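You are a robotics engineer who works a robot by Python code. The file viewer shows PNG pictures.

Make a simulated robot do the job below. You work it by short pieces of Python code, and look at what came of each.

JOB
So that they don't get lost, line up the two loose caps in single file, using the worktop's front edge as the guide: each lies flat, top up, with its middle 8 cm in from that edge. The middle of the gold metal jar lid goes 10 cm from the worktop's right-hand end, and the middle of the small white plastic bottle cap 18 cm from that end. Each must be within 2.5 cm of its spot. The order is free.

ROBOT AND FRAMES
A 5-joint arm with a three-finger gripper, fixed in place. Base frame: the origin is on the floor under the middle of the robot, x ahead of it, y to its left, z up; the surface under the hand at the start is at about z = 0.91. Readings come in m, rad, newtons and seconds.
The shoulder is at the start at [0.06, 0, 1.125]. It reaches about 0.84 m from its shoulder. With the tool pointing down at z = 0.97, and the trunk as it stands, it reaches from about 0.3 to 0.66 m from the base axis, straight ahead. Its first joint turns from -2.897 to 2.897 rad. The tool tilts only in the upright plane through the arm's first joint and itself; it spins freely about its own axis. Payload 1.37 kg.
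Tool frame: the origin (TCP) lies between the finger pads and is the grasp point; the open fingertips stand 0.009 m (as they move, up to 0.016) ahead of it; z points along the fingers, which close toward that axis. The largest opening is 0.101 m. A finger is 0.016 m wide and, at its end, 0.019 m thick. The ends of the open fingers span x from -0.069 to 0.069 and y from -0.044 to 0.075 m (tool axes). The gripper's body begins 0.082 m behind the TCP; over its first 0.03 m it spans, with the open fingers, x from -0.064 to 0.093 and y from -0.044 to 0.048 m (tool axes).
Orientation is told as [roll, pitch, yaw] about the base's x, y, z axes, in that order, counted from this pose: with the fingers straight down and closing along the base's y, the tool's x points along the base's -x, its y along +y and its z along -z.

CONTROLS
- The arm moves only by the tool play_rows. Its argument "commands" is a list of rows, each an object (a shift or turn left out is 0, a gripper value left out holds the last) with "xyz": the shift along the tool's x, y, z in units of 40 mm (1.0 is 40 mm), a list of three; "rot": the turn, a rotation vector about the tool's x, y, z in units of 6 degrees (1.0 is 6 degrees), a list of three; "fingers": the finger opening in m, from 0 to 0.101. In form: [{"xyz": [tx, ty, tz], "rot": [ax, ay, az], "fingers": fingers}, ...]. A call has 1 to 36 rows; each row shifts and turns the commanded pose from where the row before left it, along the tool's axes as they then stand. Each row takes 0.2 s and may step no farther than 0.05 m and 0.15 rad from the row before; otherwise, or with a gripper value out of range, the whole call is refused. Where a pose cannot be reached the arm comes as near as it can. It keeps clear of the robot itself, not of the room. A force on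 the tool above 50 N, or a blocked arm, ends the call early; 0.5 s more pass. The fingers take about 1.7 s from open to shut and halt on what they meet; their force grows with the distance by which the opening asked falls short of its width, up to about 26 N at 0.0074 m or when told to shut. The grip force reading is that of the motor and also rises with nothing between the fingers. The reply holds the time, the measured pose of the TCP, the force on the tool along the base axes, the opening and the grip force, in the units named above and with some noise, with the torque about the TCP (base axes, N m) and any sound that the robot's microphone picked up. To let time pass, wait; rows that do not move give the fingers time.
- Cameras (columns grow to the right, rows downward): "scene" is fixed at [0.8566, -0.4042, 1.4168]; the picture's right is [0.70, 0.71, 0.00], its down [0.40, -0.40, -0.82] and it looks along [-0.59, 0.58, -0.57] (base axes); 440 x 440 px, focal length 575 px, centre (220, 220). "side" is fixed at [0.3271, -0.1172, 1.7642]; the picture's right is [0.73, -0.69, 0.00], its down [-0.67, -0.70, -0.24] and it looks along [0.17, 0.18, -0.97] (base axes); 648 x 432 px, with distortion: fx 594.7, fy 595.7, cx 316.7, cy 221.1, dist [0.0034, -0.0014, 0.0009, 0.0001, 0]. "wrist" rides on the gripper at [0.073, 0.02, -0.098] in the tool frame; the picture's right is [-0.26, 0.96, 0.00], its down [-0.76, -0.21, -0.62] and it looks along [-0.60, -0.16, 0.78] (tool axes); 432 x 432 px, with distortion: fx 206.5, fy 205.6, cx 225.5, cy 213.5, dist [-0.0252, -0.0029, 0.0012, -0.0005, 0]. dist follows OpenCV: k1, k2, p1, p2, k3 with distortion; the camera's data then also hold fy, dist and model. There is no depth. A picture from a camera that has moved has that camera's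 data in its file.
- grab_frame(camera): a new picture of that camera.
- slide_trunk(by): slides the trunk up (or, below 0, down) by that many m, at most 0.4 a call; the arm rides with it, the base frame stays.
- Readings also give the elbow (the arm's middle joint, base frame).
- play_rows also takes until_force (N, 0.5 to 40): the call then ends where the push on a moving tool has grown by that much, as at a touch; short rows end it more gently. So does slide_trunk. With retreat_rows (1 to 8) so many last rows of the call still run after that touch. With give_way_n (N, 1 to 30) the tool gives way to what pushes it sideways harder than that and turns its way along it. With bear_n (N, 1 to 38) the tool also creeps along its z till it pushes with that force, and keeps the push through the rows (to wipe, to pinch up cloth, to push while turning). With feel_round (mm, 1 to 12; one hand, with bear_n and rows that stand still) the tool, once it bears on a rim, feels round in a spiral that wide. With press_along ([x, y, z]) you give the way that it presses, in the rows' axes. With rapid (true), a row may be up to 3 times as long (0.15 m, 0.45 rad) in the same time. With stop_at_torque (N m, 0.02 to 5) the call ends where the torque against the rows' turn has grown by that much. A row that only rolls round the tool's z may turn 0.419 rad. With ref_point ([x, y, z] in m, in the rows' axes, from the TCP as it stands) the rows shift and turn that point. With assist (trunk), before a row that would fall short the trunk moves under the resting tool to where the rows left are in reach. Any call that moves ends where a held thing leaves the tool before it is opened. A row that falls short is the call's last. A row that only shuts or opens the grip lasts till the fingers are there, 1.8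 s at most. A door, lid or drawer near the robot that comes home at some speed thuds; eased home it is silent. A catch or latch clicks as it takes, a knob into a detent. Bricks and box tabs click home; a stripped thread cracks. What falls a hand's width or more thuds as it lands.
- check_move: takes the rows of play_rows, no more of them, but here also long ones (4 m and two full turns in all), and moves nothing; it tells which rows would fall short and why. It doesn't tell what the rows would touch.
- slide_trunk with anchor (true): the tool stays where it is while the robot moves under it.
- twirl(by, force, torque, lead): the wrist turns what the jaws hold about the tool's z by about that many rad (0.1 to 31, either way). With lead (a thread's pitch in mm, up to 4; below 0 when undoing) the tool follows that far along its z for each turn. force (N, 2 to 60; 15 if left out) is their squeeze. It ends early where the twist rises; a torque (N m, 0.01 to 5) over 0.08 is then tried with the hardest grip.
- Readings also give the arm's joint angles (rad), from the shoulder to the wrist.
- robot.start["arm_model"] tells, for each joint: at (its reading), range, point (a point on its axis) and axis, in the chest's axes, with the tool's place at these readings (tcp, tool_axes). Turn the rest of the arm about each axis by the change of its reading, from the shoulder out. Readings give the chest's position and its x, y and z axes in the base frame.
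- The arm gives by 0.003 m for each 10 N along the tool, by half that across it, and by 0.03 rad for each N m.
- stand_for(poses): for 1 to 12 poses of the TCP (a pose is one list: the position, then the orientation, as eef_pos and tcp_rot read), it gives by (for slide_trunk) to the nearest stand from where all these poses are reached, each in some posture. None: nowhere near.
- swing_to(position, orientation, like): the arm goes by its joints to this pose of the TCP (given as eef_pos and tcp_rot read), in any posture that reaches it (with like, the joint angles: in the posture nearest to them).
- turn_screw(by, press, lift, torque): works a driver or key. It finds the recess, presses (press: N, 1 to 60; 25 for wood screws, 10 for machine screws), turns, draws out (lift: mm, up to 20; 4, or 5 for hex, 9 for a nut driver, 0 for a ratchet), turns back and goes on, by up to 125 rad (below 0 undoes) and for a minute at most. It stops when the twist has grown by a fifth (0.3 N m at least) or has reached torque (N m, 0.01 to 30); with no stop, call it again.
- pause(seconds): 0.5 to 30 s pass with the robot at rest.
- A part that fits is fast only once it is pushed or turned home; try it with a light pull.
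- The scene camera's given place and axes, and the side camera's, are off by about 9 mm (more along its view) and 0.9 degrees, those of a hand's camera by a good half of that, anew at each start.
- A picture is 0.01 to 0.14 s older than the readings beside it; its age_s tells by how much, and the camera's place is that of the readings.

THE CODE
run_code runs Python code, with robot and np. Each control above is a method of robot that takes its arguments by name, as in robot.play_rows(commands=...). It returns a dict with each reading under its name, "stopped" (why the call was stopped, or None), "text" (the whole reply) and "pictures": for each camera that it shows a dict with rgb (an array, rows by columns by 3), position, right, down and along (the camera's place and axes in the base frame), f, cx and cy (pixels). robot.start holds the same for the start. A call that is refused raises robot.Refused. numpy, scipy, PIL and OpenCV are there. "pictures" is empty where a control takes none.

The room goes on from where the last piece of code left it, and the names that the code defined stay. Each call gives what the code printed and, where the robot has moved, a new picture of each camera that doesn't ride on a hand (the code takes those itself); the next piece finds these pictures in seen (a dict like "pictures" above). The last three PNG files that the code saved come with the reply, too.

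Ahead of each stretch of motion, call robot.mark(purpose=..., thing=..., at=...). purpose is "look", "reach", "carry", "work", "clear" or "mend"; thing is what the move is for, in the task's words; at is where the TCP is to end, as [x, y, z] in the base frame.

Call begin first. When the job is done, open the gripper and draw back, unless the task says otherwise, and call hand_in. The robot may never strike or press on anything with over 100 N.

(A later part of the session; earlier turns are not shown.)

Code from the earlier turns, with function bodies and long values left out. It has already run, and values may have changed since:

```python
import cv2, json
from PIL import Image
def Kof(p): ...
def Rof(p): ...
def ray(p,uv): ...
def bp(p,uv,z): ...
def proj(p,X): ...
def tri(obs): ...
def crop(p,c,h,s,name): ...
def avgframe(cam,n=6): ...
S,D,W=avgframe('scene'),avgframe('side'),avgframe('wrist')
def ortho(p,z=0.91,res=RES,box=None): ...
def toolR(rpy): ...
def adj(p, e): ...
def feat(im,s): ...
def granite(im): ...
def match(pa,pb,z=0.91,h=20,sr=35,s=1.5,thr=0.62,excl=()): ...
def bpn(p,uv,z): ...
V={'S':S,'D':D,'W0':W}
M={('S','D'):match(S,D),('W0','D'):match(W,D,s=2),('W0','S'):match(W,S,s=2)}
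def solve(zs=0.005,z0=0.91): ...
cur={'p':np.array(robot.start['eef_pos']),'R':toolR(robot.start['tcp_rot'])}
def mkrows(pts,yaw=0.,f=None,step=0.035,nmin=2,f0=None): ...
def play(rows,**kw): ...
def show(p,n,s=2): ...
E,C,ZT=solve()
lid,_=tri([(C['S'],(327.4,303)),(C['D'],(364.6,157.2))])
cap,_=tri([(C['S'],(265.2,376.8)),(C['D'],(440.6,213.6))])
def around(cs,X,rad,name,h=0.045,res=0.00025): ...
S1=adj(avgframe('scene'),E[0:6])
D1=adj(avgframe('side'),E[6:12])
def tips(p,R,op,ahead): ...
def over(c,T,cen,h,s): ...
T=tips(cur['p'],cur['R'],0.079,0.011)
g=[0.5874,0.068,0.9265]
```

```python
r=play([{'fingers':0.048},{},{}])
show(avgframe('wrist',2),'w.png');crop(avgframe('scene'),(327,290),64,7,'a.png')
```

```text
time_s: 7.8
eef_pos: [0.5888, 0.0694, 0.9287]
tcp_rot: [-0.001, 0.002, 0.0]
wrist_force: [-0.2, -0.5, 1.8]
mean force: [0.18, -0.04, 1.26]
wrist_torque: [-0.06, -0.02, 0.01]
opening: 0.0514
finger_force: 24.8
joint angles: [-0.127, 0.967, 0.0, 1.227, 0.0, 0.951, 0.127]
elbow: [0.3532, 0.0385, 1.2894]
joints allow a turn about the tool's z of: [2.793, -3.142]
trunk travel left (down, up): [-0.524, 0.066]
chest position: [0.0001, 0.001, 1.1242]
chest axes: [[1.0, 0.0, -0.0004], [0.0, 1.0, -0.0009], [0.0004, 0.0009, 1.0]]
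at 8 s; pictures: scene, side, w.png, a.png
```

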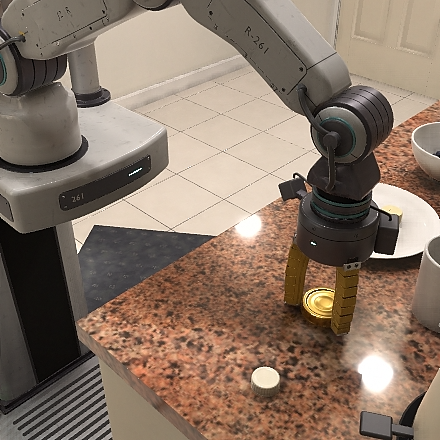

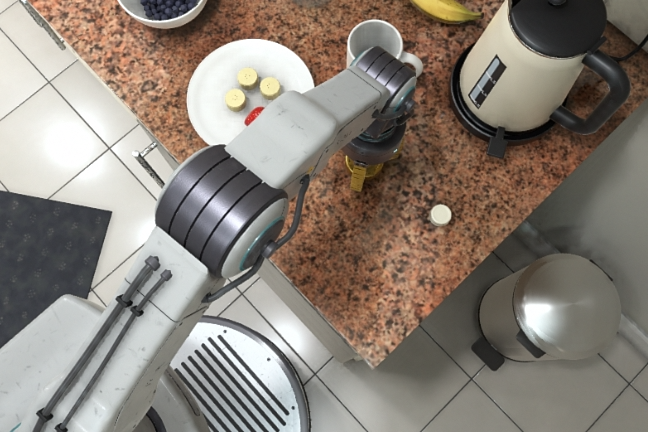

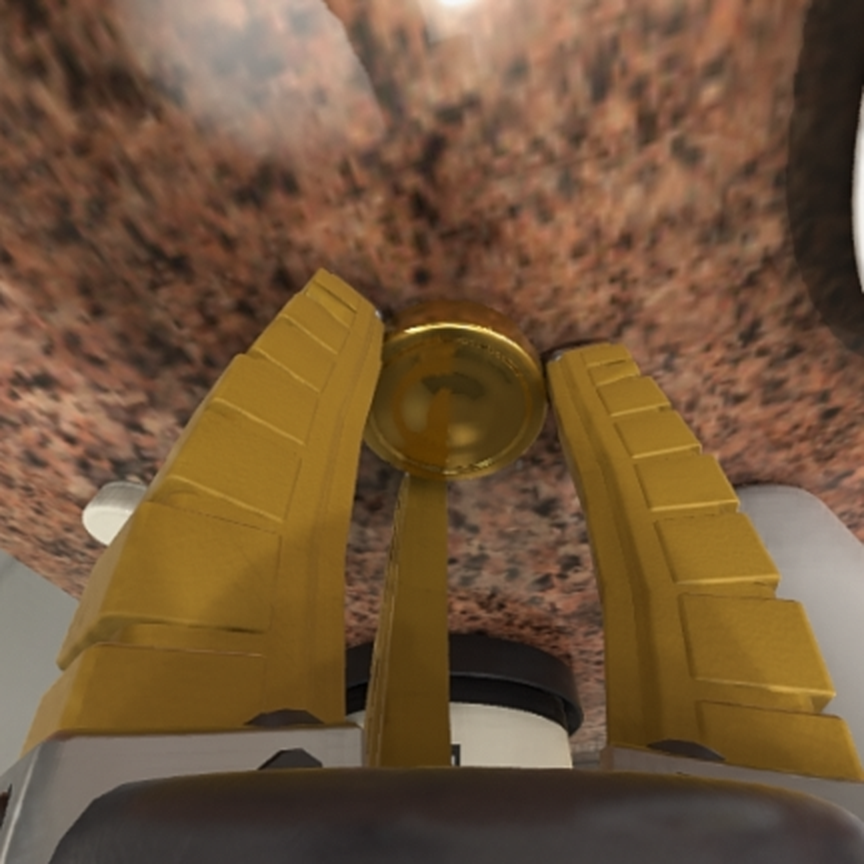

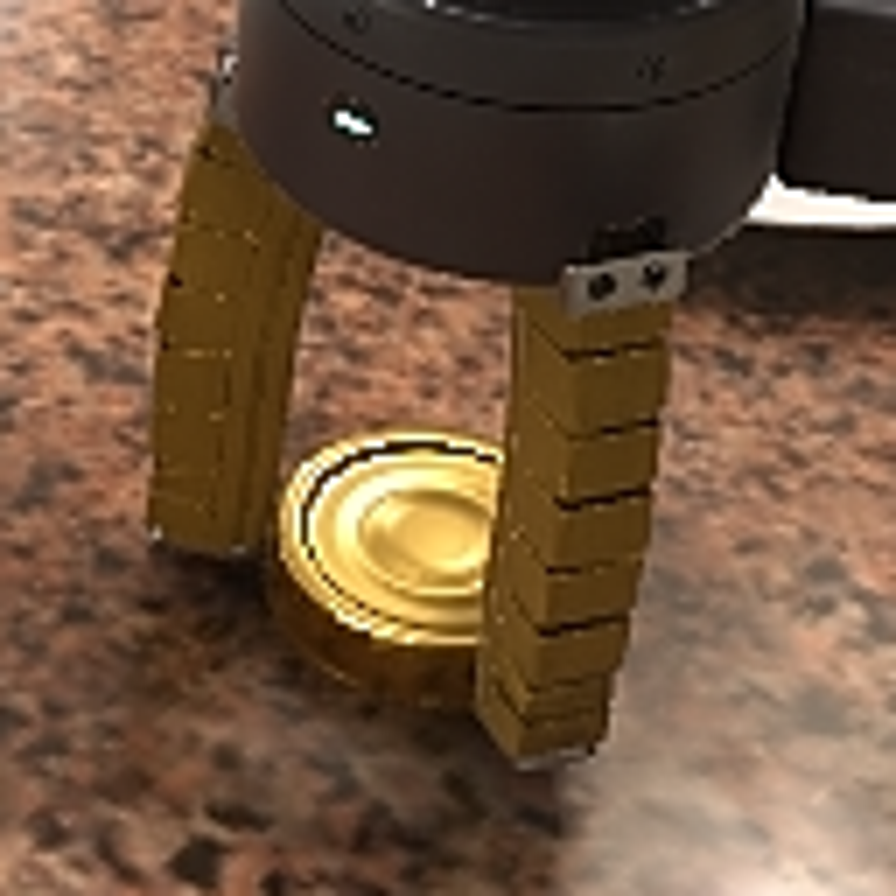

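```python
l2=bpn(C['S'],[(327.4-13/7,303.0)],0.9243)[0];off=(cur['p']-l2)[:2];print('offset',off)
tl=np.array([0.3820+0.08,-0.1625+0.10])+off*0.8
robot.mark(purpose='carry',thing='gold metal jar lid',at=[tl[0],tl[1],0.928])
p=cur['p']
r=play(mkrows([[p[0],p[1],0.968],[tl[0],tl[1],0.968],[tl[0],tl[1],0.936]],step=0.03))
if r['stopped'] is None and r['opening']>0.049:
    r=play(mkrows([[tl[0],tl[1],0.9278]],step=0.004),until_force=3)
show(avgframe('wrist',2),'w.png');crop(avgframe('scene'),(195,300),64,7,'a.png')
```

```text
offset [0.003  0.0031]
time_s: 10.9
eef_pos: [0.4655, -0.0605, 0.9392]
tcp_rot: [-0.004, -0.02, 0.005]
wrist_force: [-0.4, -0.4, 1.4]
wrist_torque: [-0.02, -0.06, 0.04]
opening: 0.0461
finger_force: 3.5
joint angles: [0.148, 0.642, 0.0, 1.916, 0.0, 0.562, -0.155]
elbow: [0.2845, -0.0347, 1.3732]
joints allow a turn about the tool's z of: [3.142, -2.793]
trunk travel left (down, up): [-0.524, 0.066]
chest position: [-0.0004, 0.0006, 1.1241]
chest axes: [[1.0, -0.0002, 0.0], [0.0002, 1.0, -0.0006], [0.0, 0.0006, 1.0]]
stopped in row 10: the held thing left the tool; the commanded pose is now the measured one
at 11 s; pictures: scene, side, w.png, a.png
```

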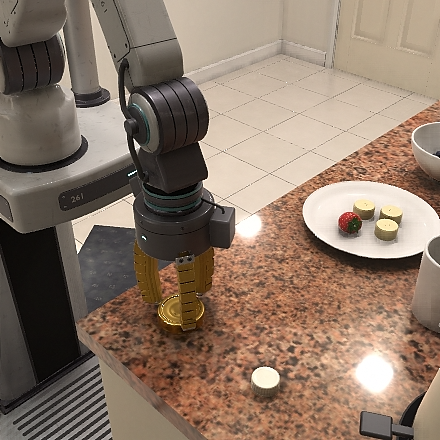

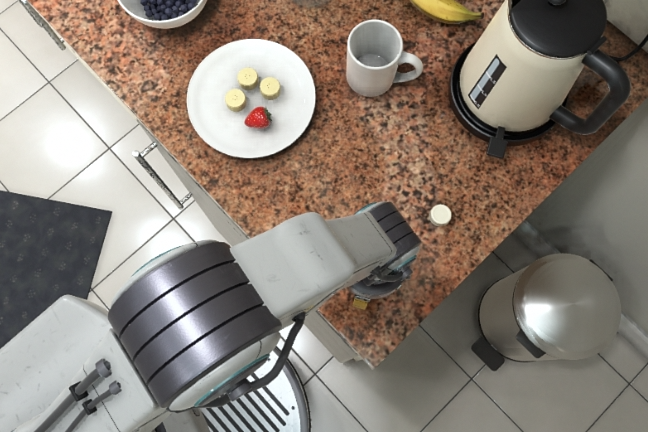

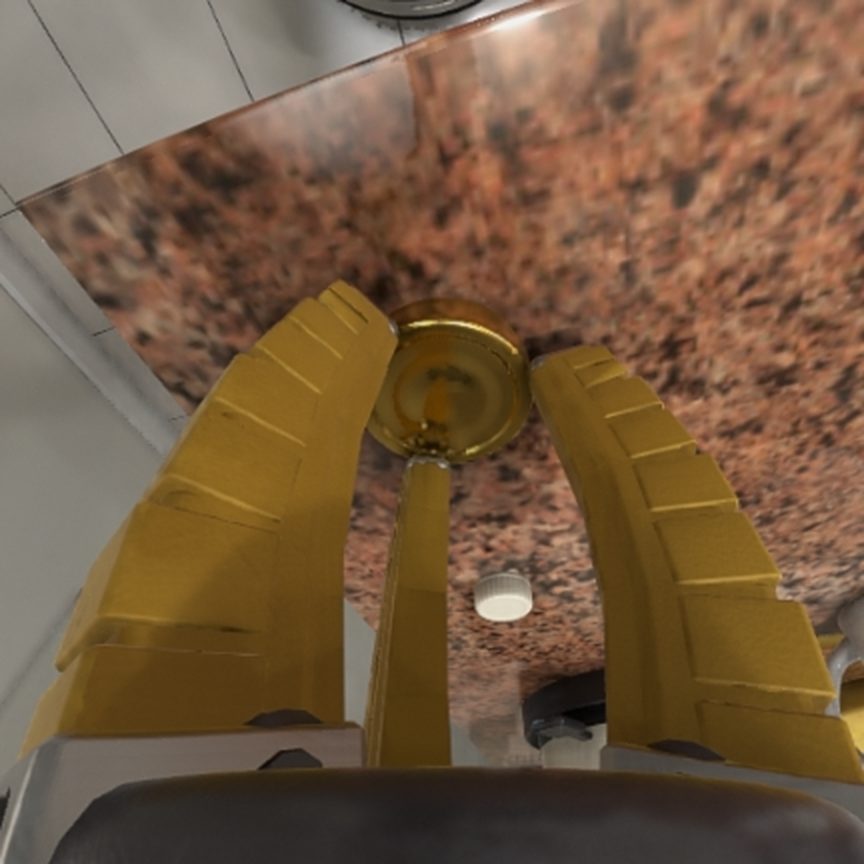

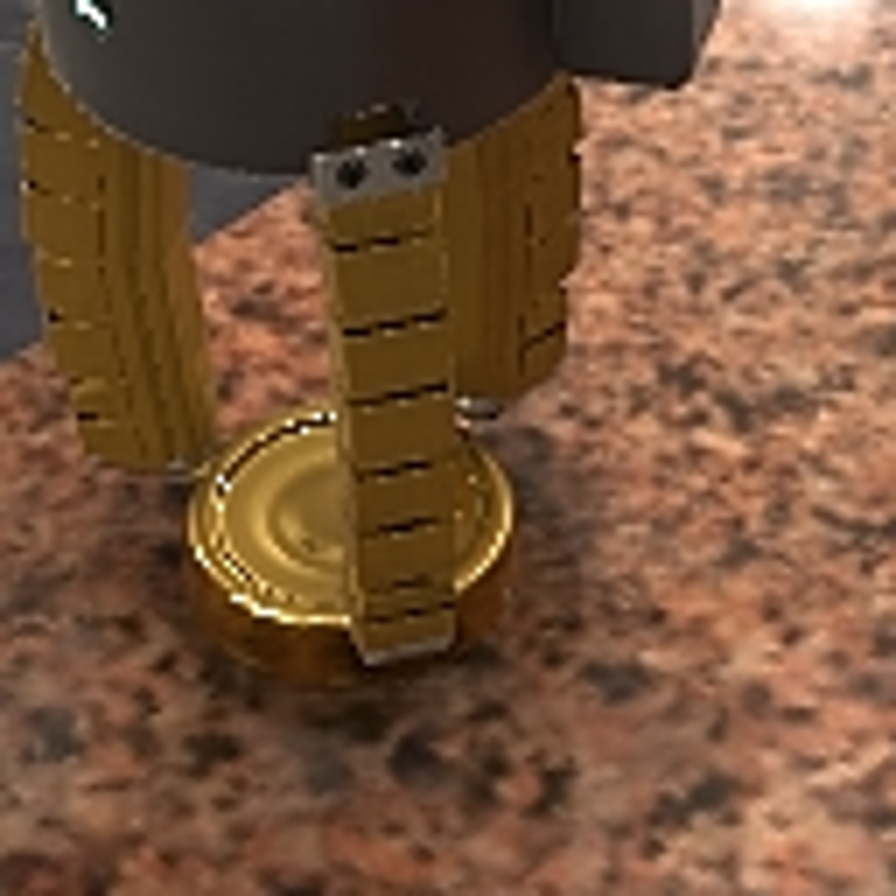

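```python
W3=adj(avgframe('wrist'),E[12:18]);S3=adj(avgframe('scene'),E[0:6])
uvS=(195-64+351/7-0.5,300-64+518/7-0.5)
l3=bpn(S3,[uvS],0.9243)[0];print(l3,tri([(S3,uvS),(W3,(223.5,196))]))
print('from front',l3[0]-0.382,'from right',l3[1]+0.1625)
print('corner by wrist',bpn(W3,[(9,102),(120,53),(270,1),(88,224)],ZT))
around([S3,W3],l3,0.028,'a.png')
crop(W3,(235,190),80,6,'b.png')
```

```text
[ 0.4672 -0.0665  0.9243] (array([ 0.4648, -0.065 ,  0.9215]), [0.0004, 0.0004])
from front 0.08515370022054713 from right 0.09601591826449316
corner by wrist [[ 0.3811 -0.1617  0.912 ]
 [ 0.3799 -0.092   0.912 ]
 [ 0.3806 -0.0223  0.912 ]
 [ 0.4688 -0.1784  0.912 ]]
at 11 s; pictures: a.png, b.png
```

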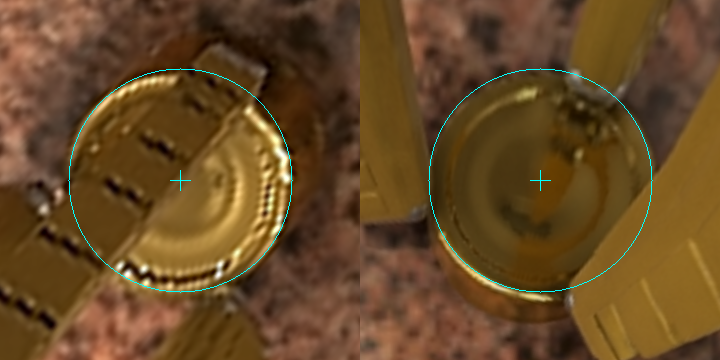

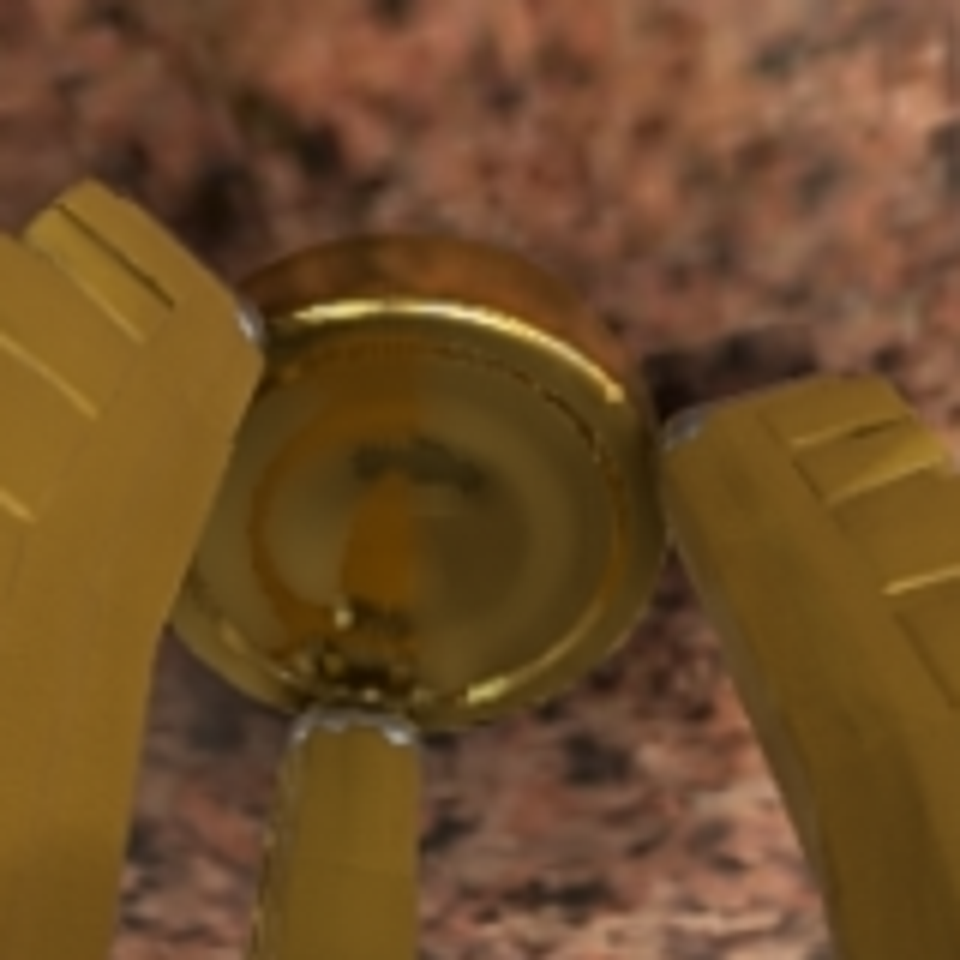

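```python
V['W3']=avgframe('wrist')
g=[0.6072+0.002,-0.0719+0.002,0.955]
p=cur['p']
rows=mkrows([[p[0],p[1],0.985],[g[0],g[1],0.99],g],step=0.035)
print(robot.check_move(commands=rows)['text'])
robot.mark(purpose='reach',thing='small white plastic bottle cap',at=g)
r=play(rows)
V['W4']=avgframe('wrist');show(V['W4'],'w.png')
for k in('W2','W3','W4'):
    M[(k,'D')]=match(V[k],D);M[(k,'S')]=match(V[k],S)
print({k:len(v) for k,v in M.items()})
crop(avgframe('scene'),(265,350),64,7,'a.png')
```

```text
every row is in reach
time_s: 13.0
eef_pos: [0.6092, -0.0696, 0.9532]
tcp_rot: [0.001, 0.004, -0.004]
wrist_force: [-0.7, -0.3, -0.1]
wrist_torque: [-0.02, -0.02, 0.02]
opening: 0.0461
finger_force: 3.1
joint angles: [0.126, 1.005, 0.0, 1.033, 0.0, 1.108, -0.122]
elbow: [0.3645, -0.0381, 1.2766]
joints allow a turn about the tool's z of: [3.142, -2.793]
trunk travel left (down, up): [-0.524, 0.066]
chest position: [0.0002, 0.0006, 1.1242]
chest axes: [[1.0, 0.0, -0.0004], [0.0, 1.0, -0.0005], [0.0004, 0.0005, 1.0]]
{('S', 'D'): 169, ('W0', 'D'): 106, ('W0', 'S'): 69, ('W1', 'D'): 53, ('W1', 'S'): 36, ('W2', 'D'): 17, ('W2', 'S'): 13, ('W3', 'D'): 41, ('W3', 'S'): 25, ('W4', 'D'): 33, ('W4', 'S'): 24}
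at 13 s; pictures: scene, side, w.png, a.png
```

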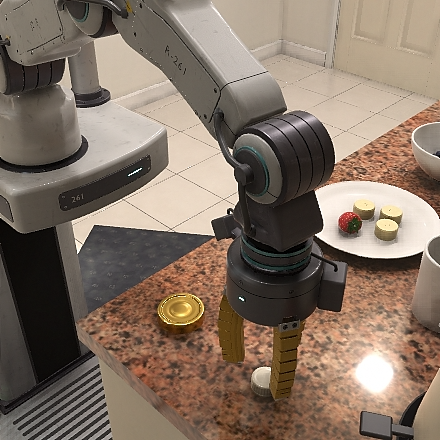

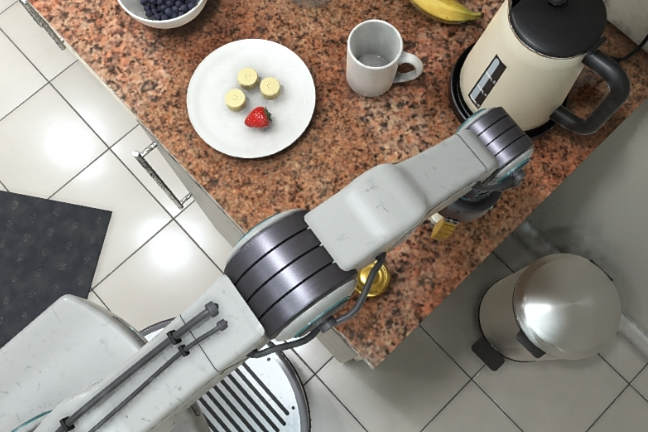

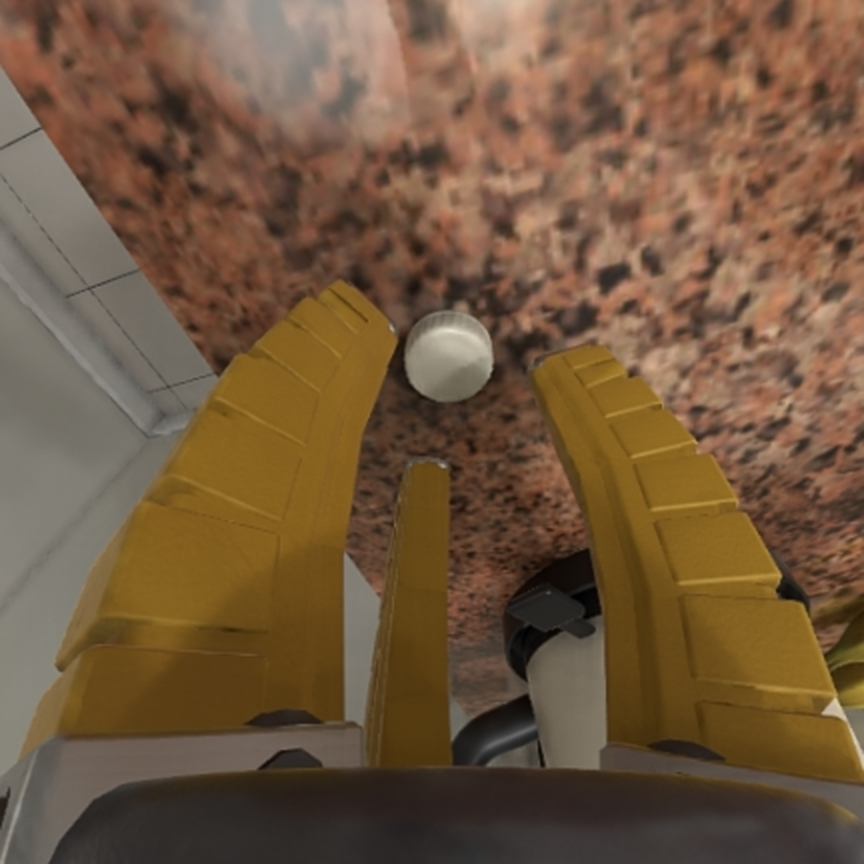

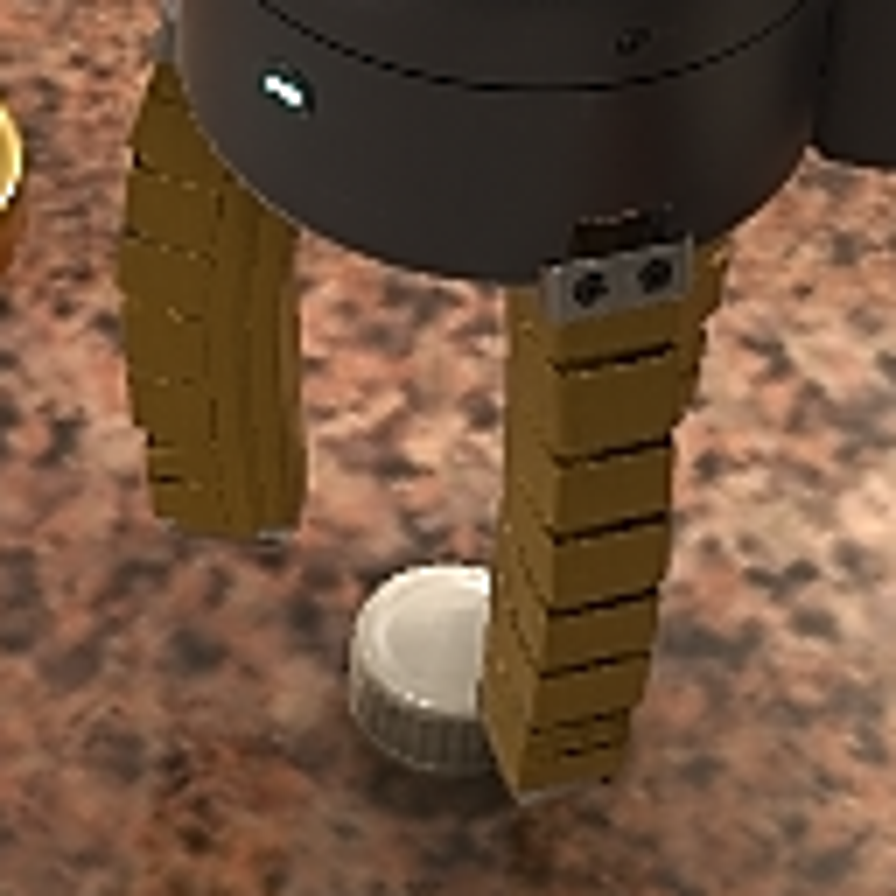

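```python
W4=adj(V['W4'],E[12:18])
c4=bpn(W4,[(224.3,182)],0.9242)[0];print(c4,cur['p'])
around([W4,C['S'],C['D']],c4,0.0155,'a.png')
E2,C2,ZT2=solve()
print(tri([(C2['S'],(265.2,376.8)),(C2['D'],(440.6,213.6)),(C2['W4'],(224.3,182))]))
# fingertip A inner corner seen by scene and wrist
print('tipA inner',tri([(C2['S'],(201+285/7,286+538/7)),(C2['W4'],(196,165))]))
```

```text
[ 0.6059 -0.0734  0.9242] [ 0.6092 -0.0696  0.9532]
z 0.9111787535436457 +- 0.0024307742203790953 rms mm 0.19227608879907931 
 [ 0.7 -0.5  0.5 -1.5  1.7  0.9 -0.4  0.1 -1.   0.3 -1.   0.1 -0.5 -0.1
  1.   0.3 -0.5  0.2]
(array([ 0.6071, -0.0725,  0.9232]), [0.0001, 0.0002, 0.0002])
tipA inner (array([ 0.5839, -0.0838,  0.9361]), [0.0007, 0.0007])
at 13 s; pictures: a.png
```

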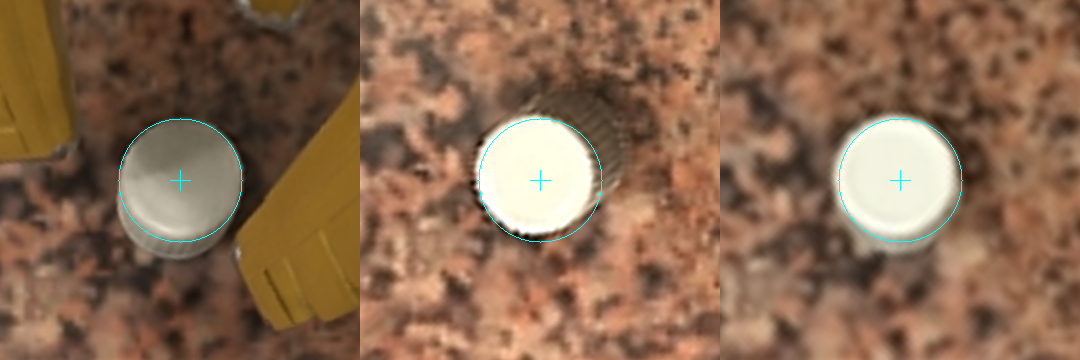

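```python
g=[0.6090,-0.0702,0.923]
robot.mark(purpose='reach',thing='small white plastic bottle cap',at=[g[0],g[1],0.925])
r=play(mkrows([g],step=0.005),until_force=3)
show(avgframe('wrist',2),'w.png');crop(avgframe('scene'),(265,360),64,7,'a.png')
```

```text
time_s: 15.6
eef_pos: [0.6087, -0.0706, 0.9259]
tcp_rot: [-0.001, -0.002, 0.006]
wrist_force: [0.1, -0.8, 0.5]
wrist_torque: [0.06, -0.05, -0.04]
opening: 0.0461
finger_force: 3.3
joint angles: [0.127, 1.038, 0.0, 1.072, 0.0, 1.03, -0.134]
elbow: [0.37, -0.0411, 1.2667]
joints allow a turn about the tool's z of: [3.142, -2.793]
trunk travel left (down, up): [-0.524, 0.066]
chest position: [0.0002, 0.0006, 1.1242]
chest axes: [[1.0, 0.0, -0.0004], [0.0, 1.0, -0.0005], [0.0004, 0.0005, 1.0]]
stopped in row 9: the force on the tool changed by as much as was asked; the commanded pose now lies on the row's line, as far along as the tool got
at 16 s; pictures: scene, side, w.png, a.png
```

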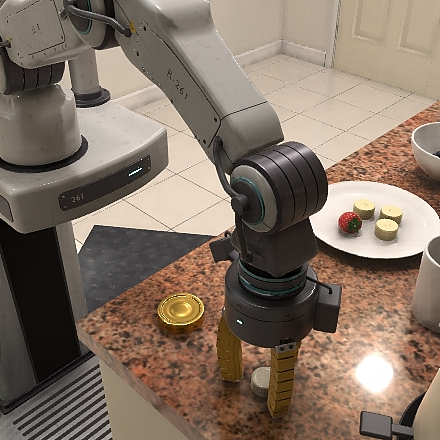

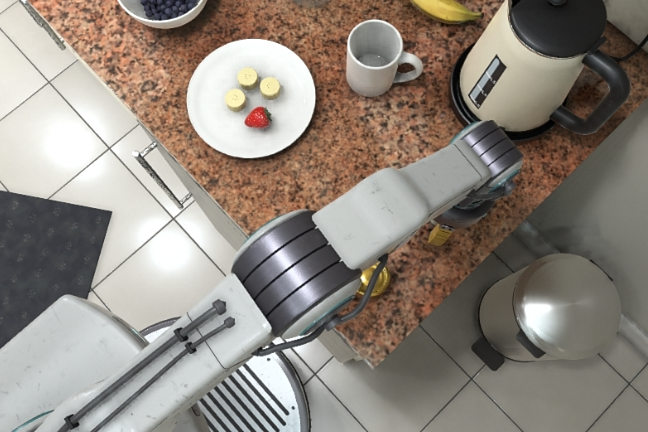

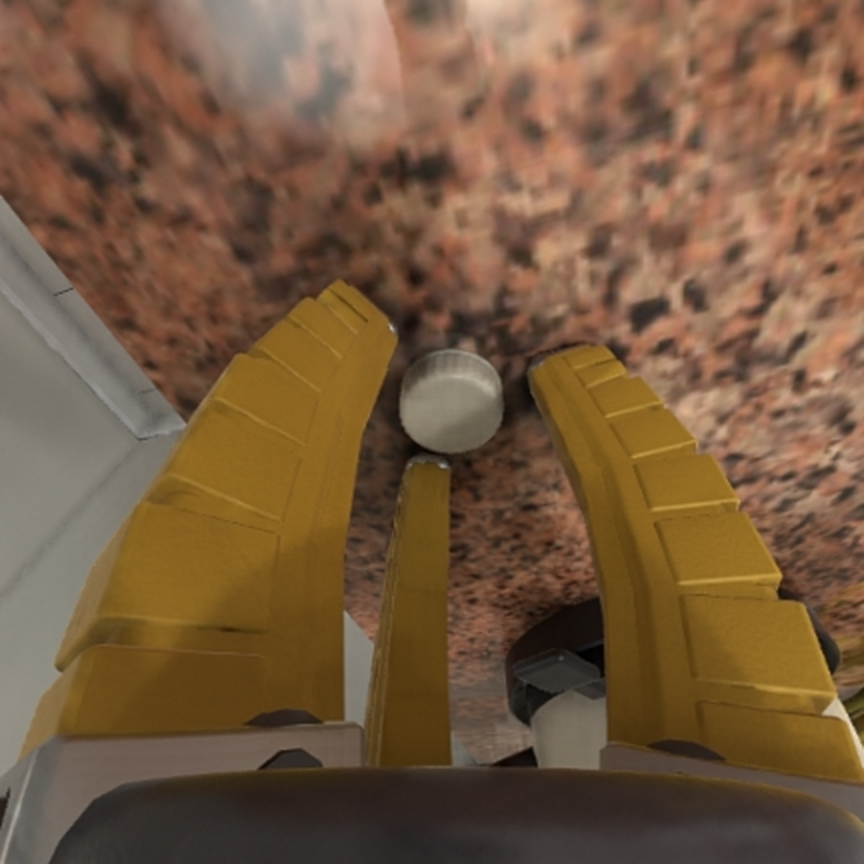

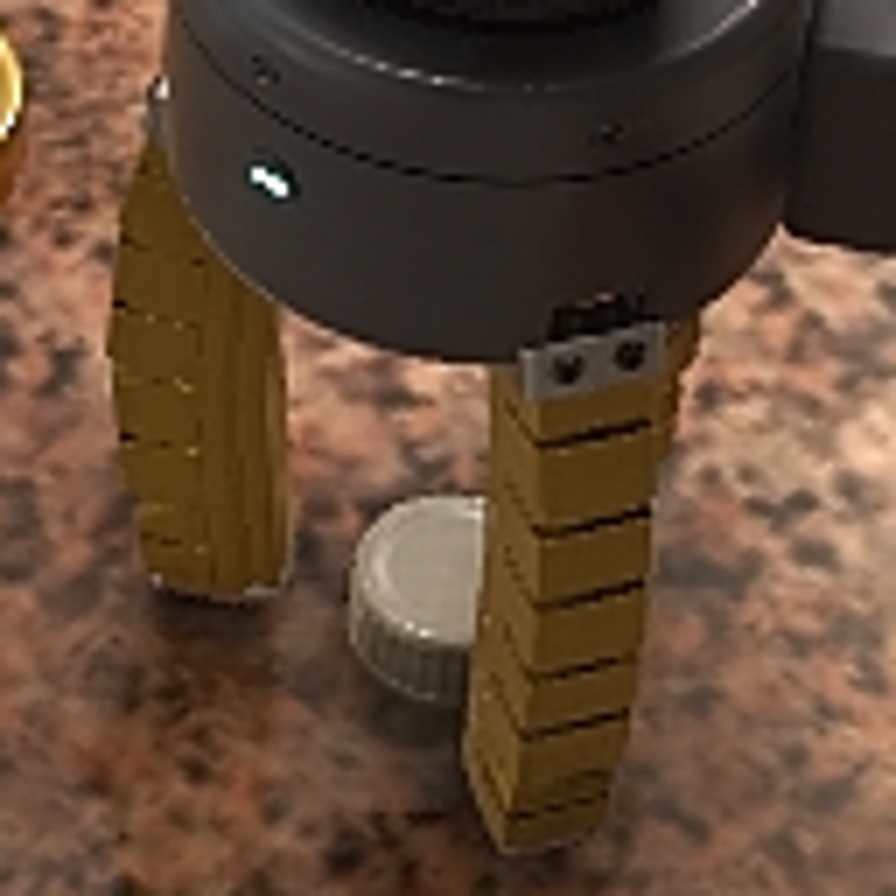

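```python
r=play([{'fingers':0.025},{},{}])
W5=avgframe('wrist',3);show(W5,'w.png');crop(avgframe('scene'),(265,360),64,7,'a.png')
```

```text
time_s: 16.6
eef_pos: [0.6088, -0.0705, 0.926]
tcp_rot: [-0.001, -0.002, 0.006]
wrist_force: [-0.3, 0.7, 1.1]
mean force: [0.4, 0.05, 0.68]
wrist_torque: [-0.01, 0.01, 0.01]
opening: 0.0271
finger_force: 11.3
joint angles: [0.127, 1.038, 0.0, 1.068, 0.0, 1.031, -0.133]
elbow: [0.37, -0.0411, 1.2667]
joints allow a turn about the tool's z of: [3.142, -2.793]
trunk travel left (down, up): [-0.524, 0.066]
chest position: [0.0001, 0.0005, 1.1242]
chest axes: [[1.0, -0.0001, -0.0004], [0.0001, 1.0, -0.0005], [0.0004, 0.0005, 1.0]]
stopped in row 1: the held thing left the tool; the commanded pose is now the measured one
at 17 s; pictures: scene, side, w.png, a.png
```

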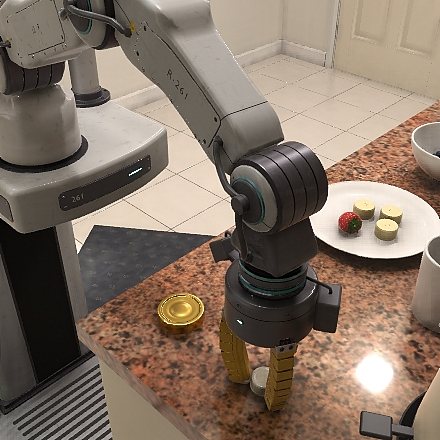

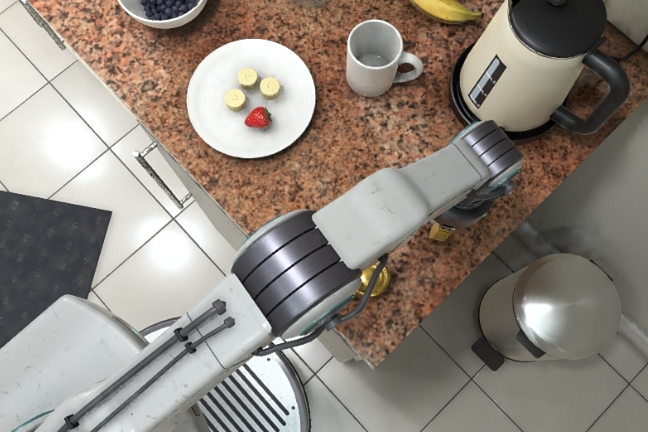

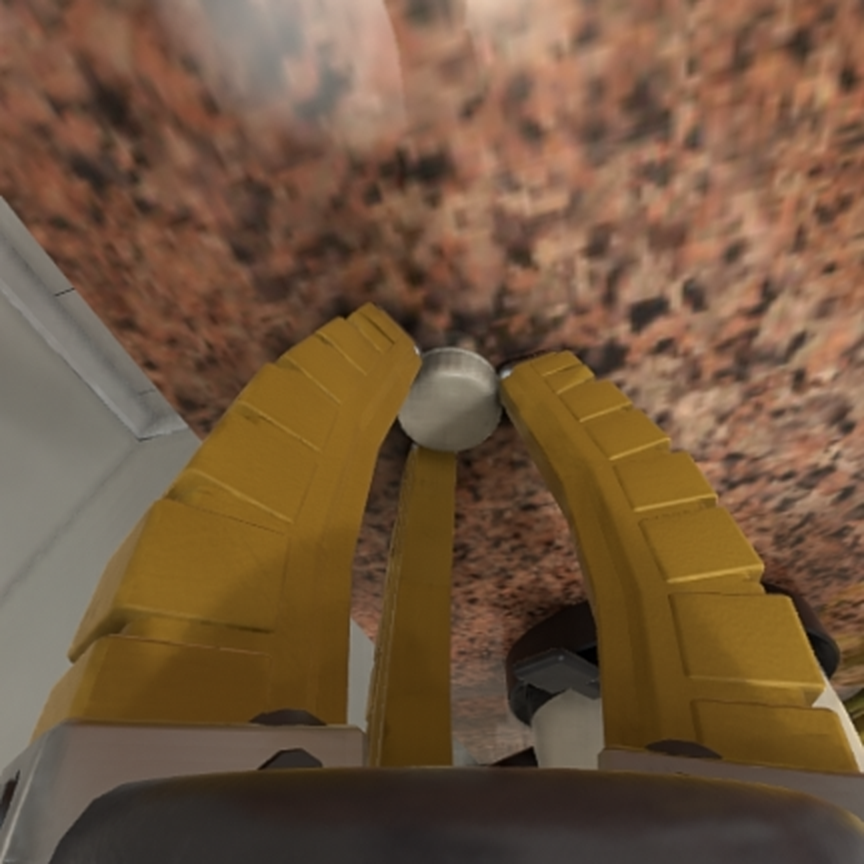

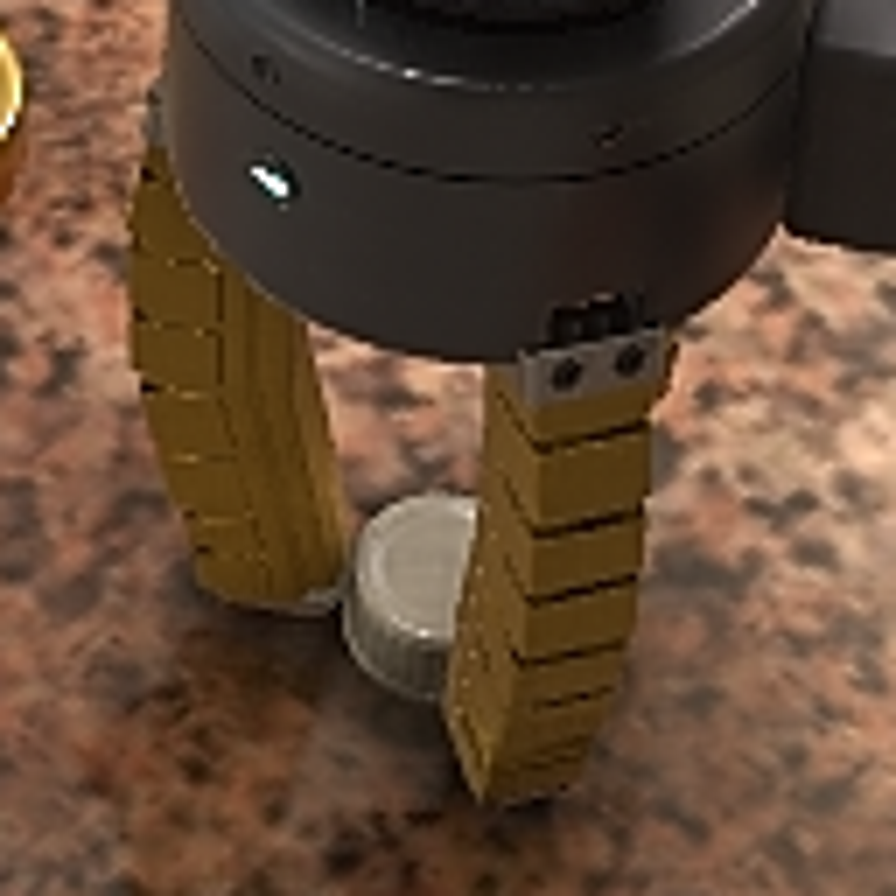

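```python
tc=np.array([0.3820+0.08,-0.1625+0.18])+np.array([0.003,0.002])
robot.mark(purpose='carry',thing='small white plastic bottle cap',at=[tc[0],tc[1],0.926])
p=cur['p']
rows=[{'fingers':0.022}]+mkrows([[p[0],p[1],0.947],[0.545,0.012,0.949],[tc[0],tc[1],0.947],[tc[0],tc[1],0.932]],step=0.025)
r=play(rows)
show(avgframe('wrist',3),'w.png');crop(avgframe('scene'),(225,270),64,7,'a.png')
```

```text
time_s: 19.5
eef_pos: [0.4656, 0.0207, 0.9325]
tcp_rot: [0.0, -0.002, -0.002]
wrist_force: [-0.4, 0.7, -0.7]
wrist_torque: [0.02, 0.02, 0.01]
opening: 0.0248
finger_force: 18.7
joint angles: [-0.049, 0.656, 0.0, 1.916, 0.0, 0.567, 0.052]
elbow: [0.2927, 0.009, 1.3709]
joints allow a turn about the tool's z of: [2.967, -2.967]
trunk travel left (down, up): [-0.524, 0.066]
chest position: [-0.0002, 0.0009, 1.1242]
chest axes: [[1.0, 0.0, -0.0001], [0.0, 1.0, -0.0008], [0.0001, 0.0008, 1.0]]
at 19 s; pictures: scene, side, w.png, a.png
```

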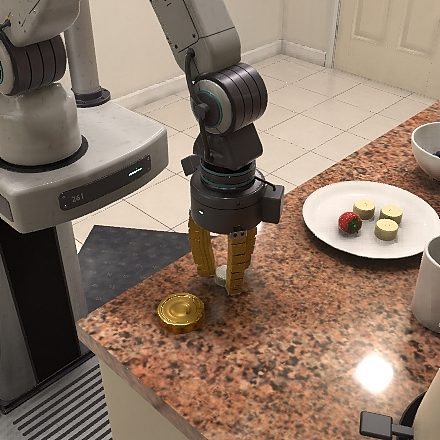

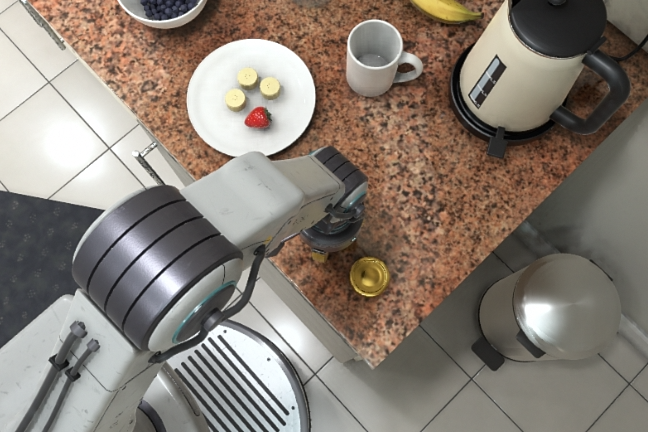

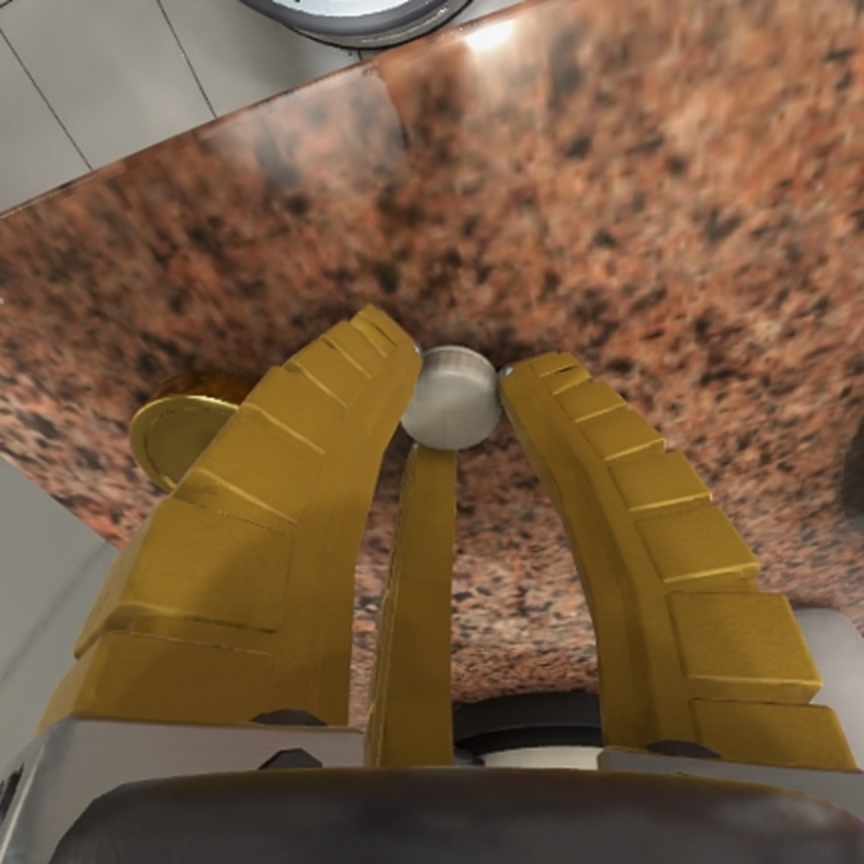

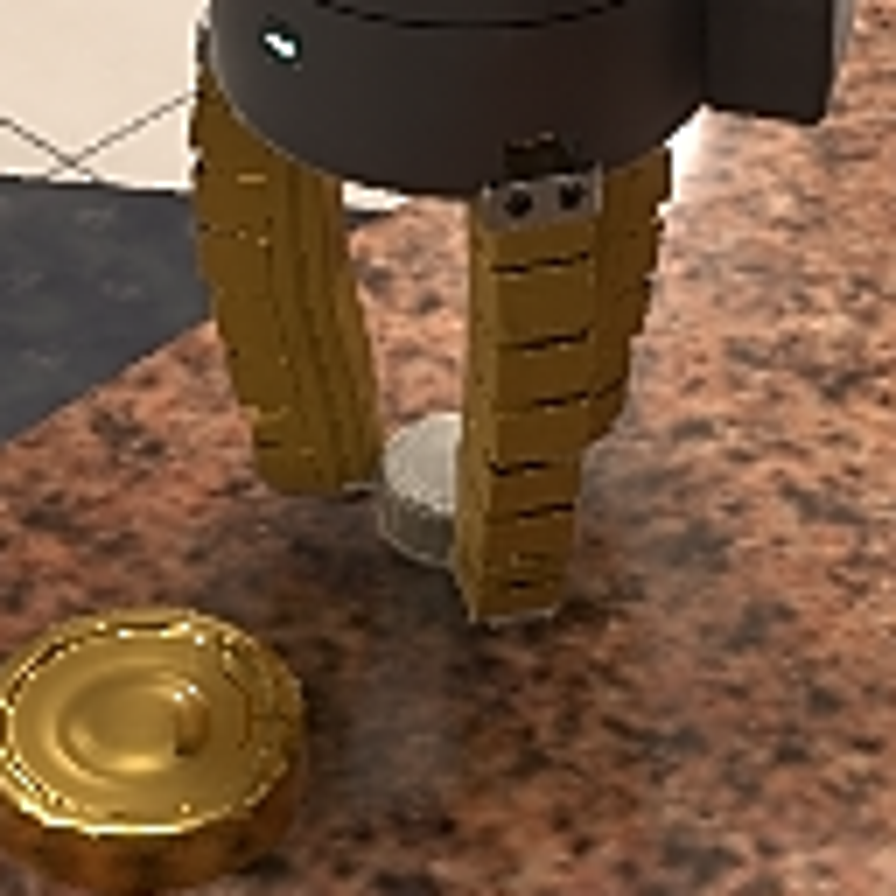

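```python
p=cur['p']
r=play(mkrows([[p[0],p[1]-0.001,0.9258]],step=0.003),until_force=3)
if cur['p'][2]<0.9295:
    p=cur['p'];g=[0.445,0.08,1.07]
    robot.mark(purpose='clear',thing='small white plastic bottle cap',at=g)
    rows=mkrows([[p[0],p[1],1.02],g],step=0.035)
    for q in rows[2:]: q['fingers']=0.09
    r=play([{'fingers':0.048}]+rows)
Sf=adj(avgframe('scene'),E2[0:6]);Df=adj(avgframe('side'),E2[6:12])
box=(0.36,0.54,-0.19,0.08);ims=[]
for c in(Sf,Df):
    im=ortho(c,0.9232,0.0005,box).copy()
    for t in([0.462,-0.063],[0.462,0.017]):
        u=(int((box[3]-t[1])/0.0005),int((box[1]-t[0])/0.0005));cv2.drawMarker(im,u,(0,255,255));cv2.circle(im,u,50,(0,255,255),1)
    ims.append(im)
Image.fromarray(np.hstack(ims)).save('a.png');crop(Sf,(200,300),64,7,'b.png')
```

```text
time_s: 21.5
eef_pos: [0.4646, 0.0201, 0.9274]
tcp_rot: [0.0, 0.0, -0.002]
wrist_force: [0.1, -0.8, 0.2]
wrist_torque: [-0.01, 0.02, 0.01]
opening: 0.0252
finger_force: 16.9
joint angles: [-0.047, 0.67, 0.0, 1.92, 0.0, 0.55, 0.051]
elbow: [0.2969, 0.0099, 1.3678]
joints allow a turn about the tool's z of: [2.967, -2.967]
trunk travel left (down, up): [-0.524, 0.066]
chest position: [-0.0002, 0.0008, 1.1242]
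chest axes: [[1.0, 0.0, -0.0001], [0.0, 1.0, -0.0007], [0.0001, 0.0007, 1.0]]
stopped in row 4: the force on the tool changed by as much as was asked; the commanded pose now lies on the row's line, as far along as the tool got
time_s: 23.9
eef_pos: [0.4463, 0.0798, 1.07]
tcp_rot: [0.0, -0.001, 0.004]
wrist_force: [0.4, -0.1, 0.3]
wrist_torque: [-0.01, 0.01, 0.01]
opening: 0.0877
finger_force: 0.9
joint angles: [-0.202, 0.377, 0.0, 1.803, 0.0, 0.96, 0.197]
elbow: [0.2119, 0.0343, 1.4272]
joints allow a turn about the tool's z of: [2.793, -3.142]
trunk travel left (down, up): [-0.524, 0.066]
chest position: [-0.0004, 0.001, 1.1242]
chest axes: [[1.0, 0.0, 0.0001], [0.0, 1.0, -0.0009], [-0.0001, 0.0009, 1.0]]
at 24 s; pictures: scene, side, a.png, b.png
```

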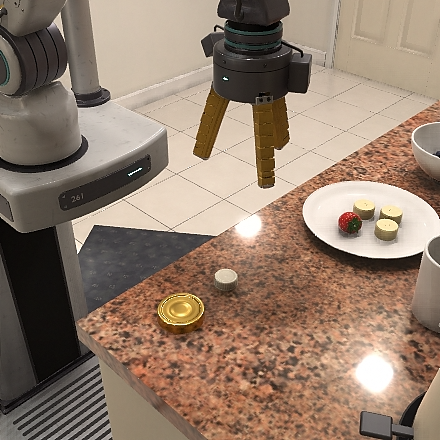

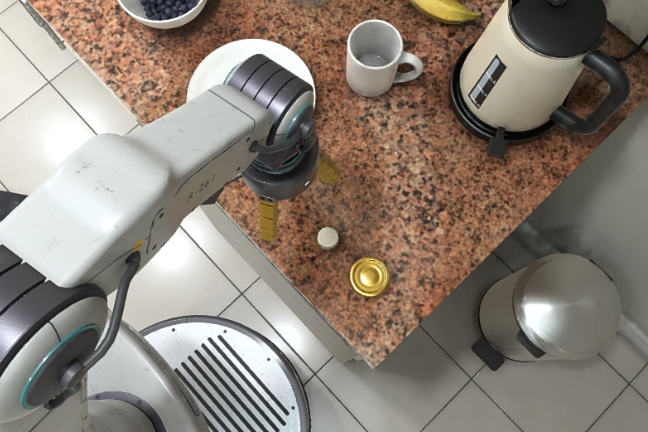

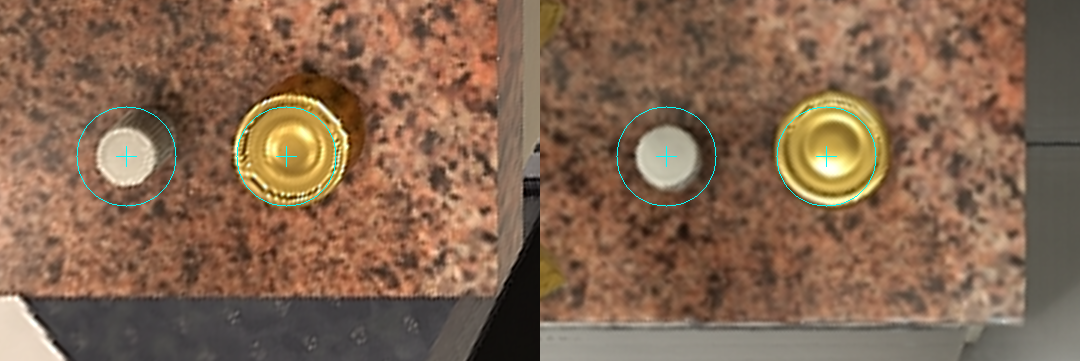

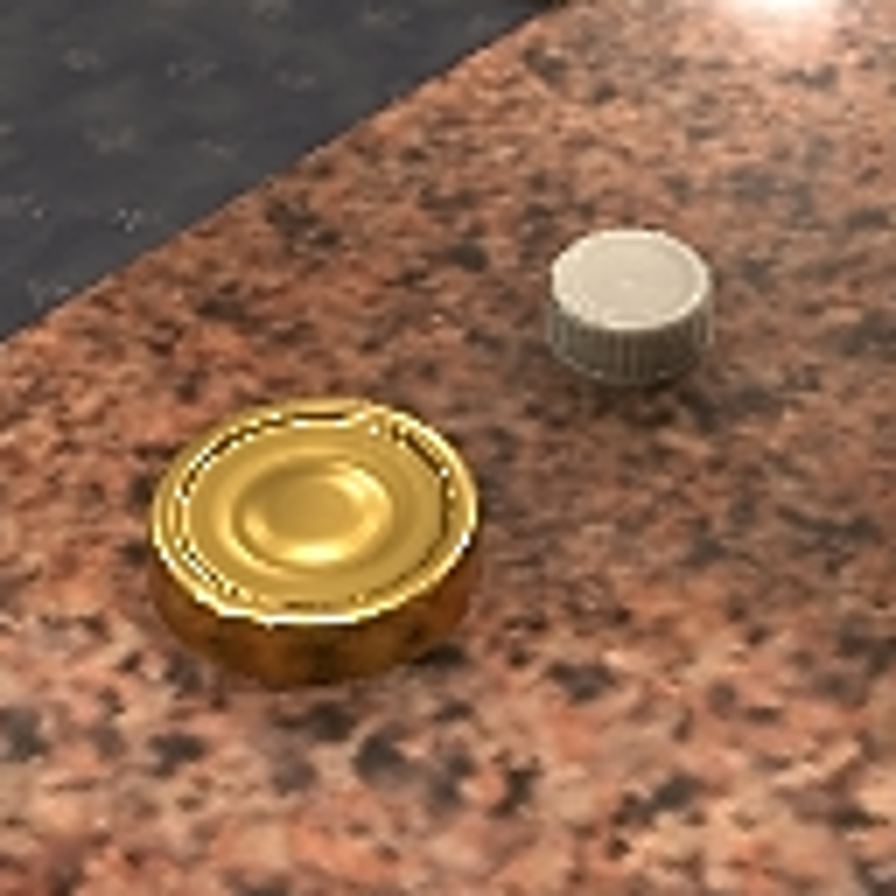

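Request:
hand_in()

```text
Handed in.
```

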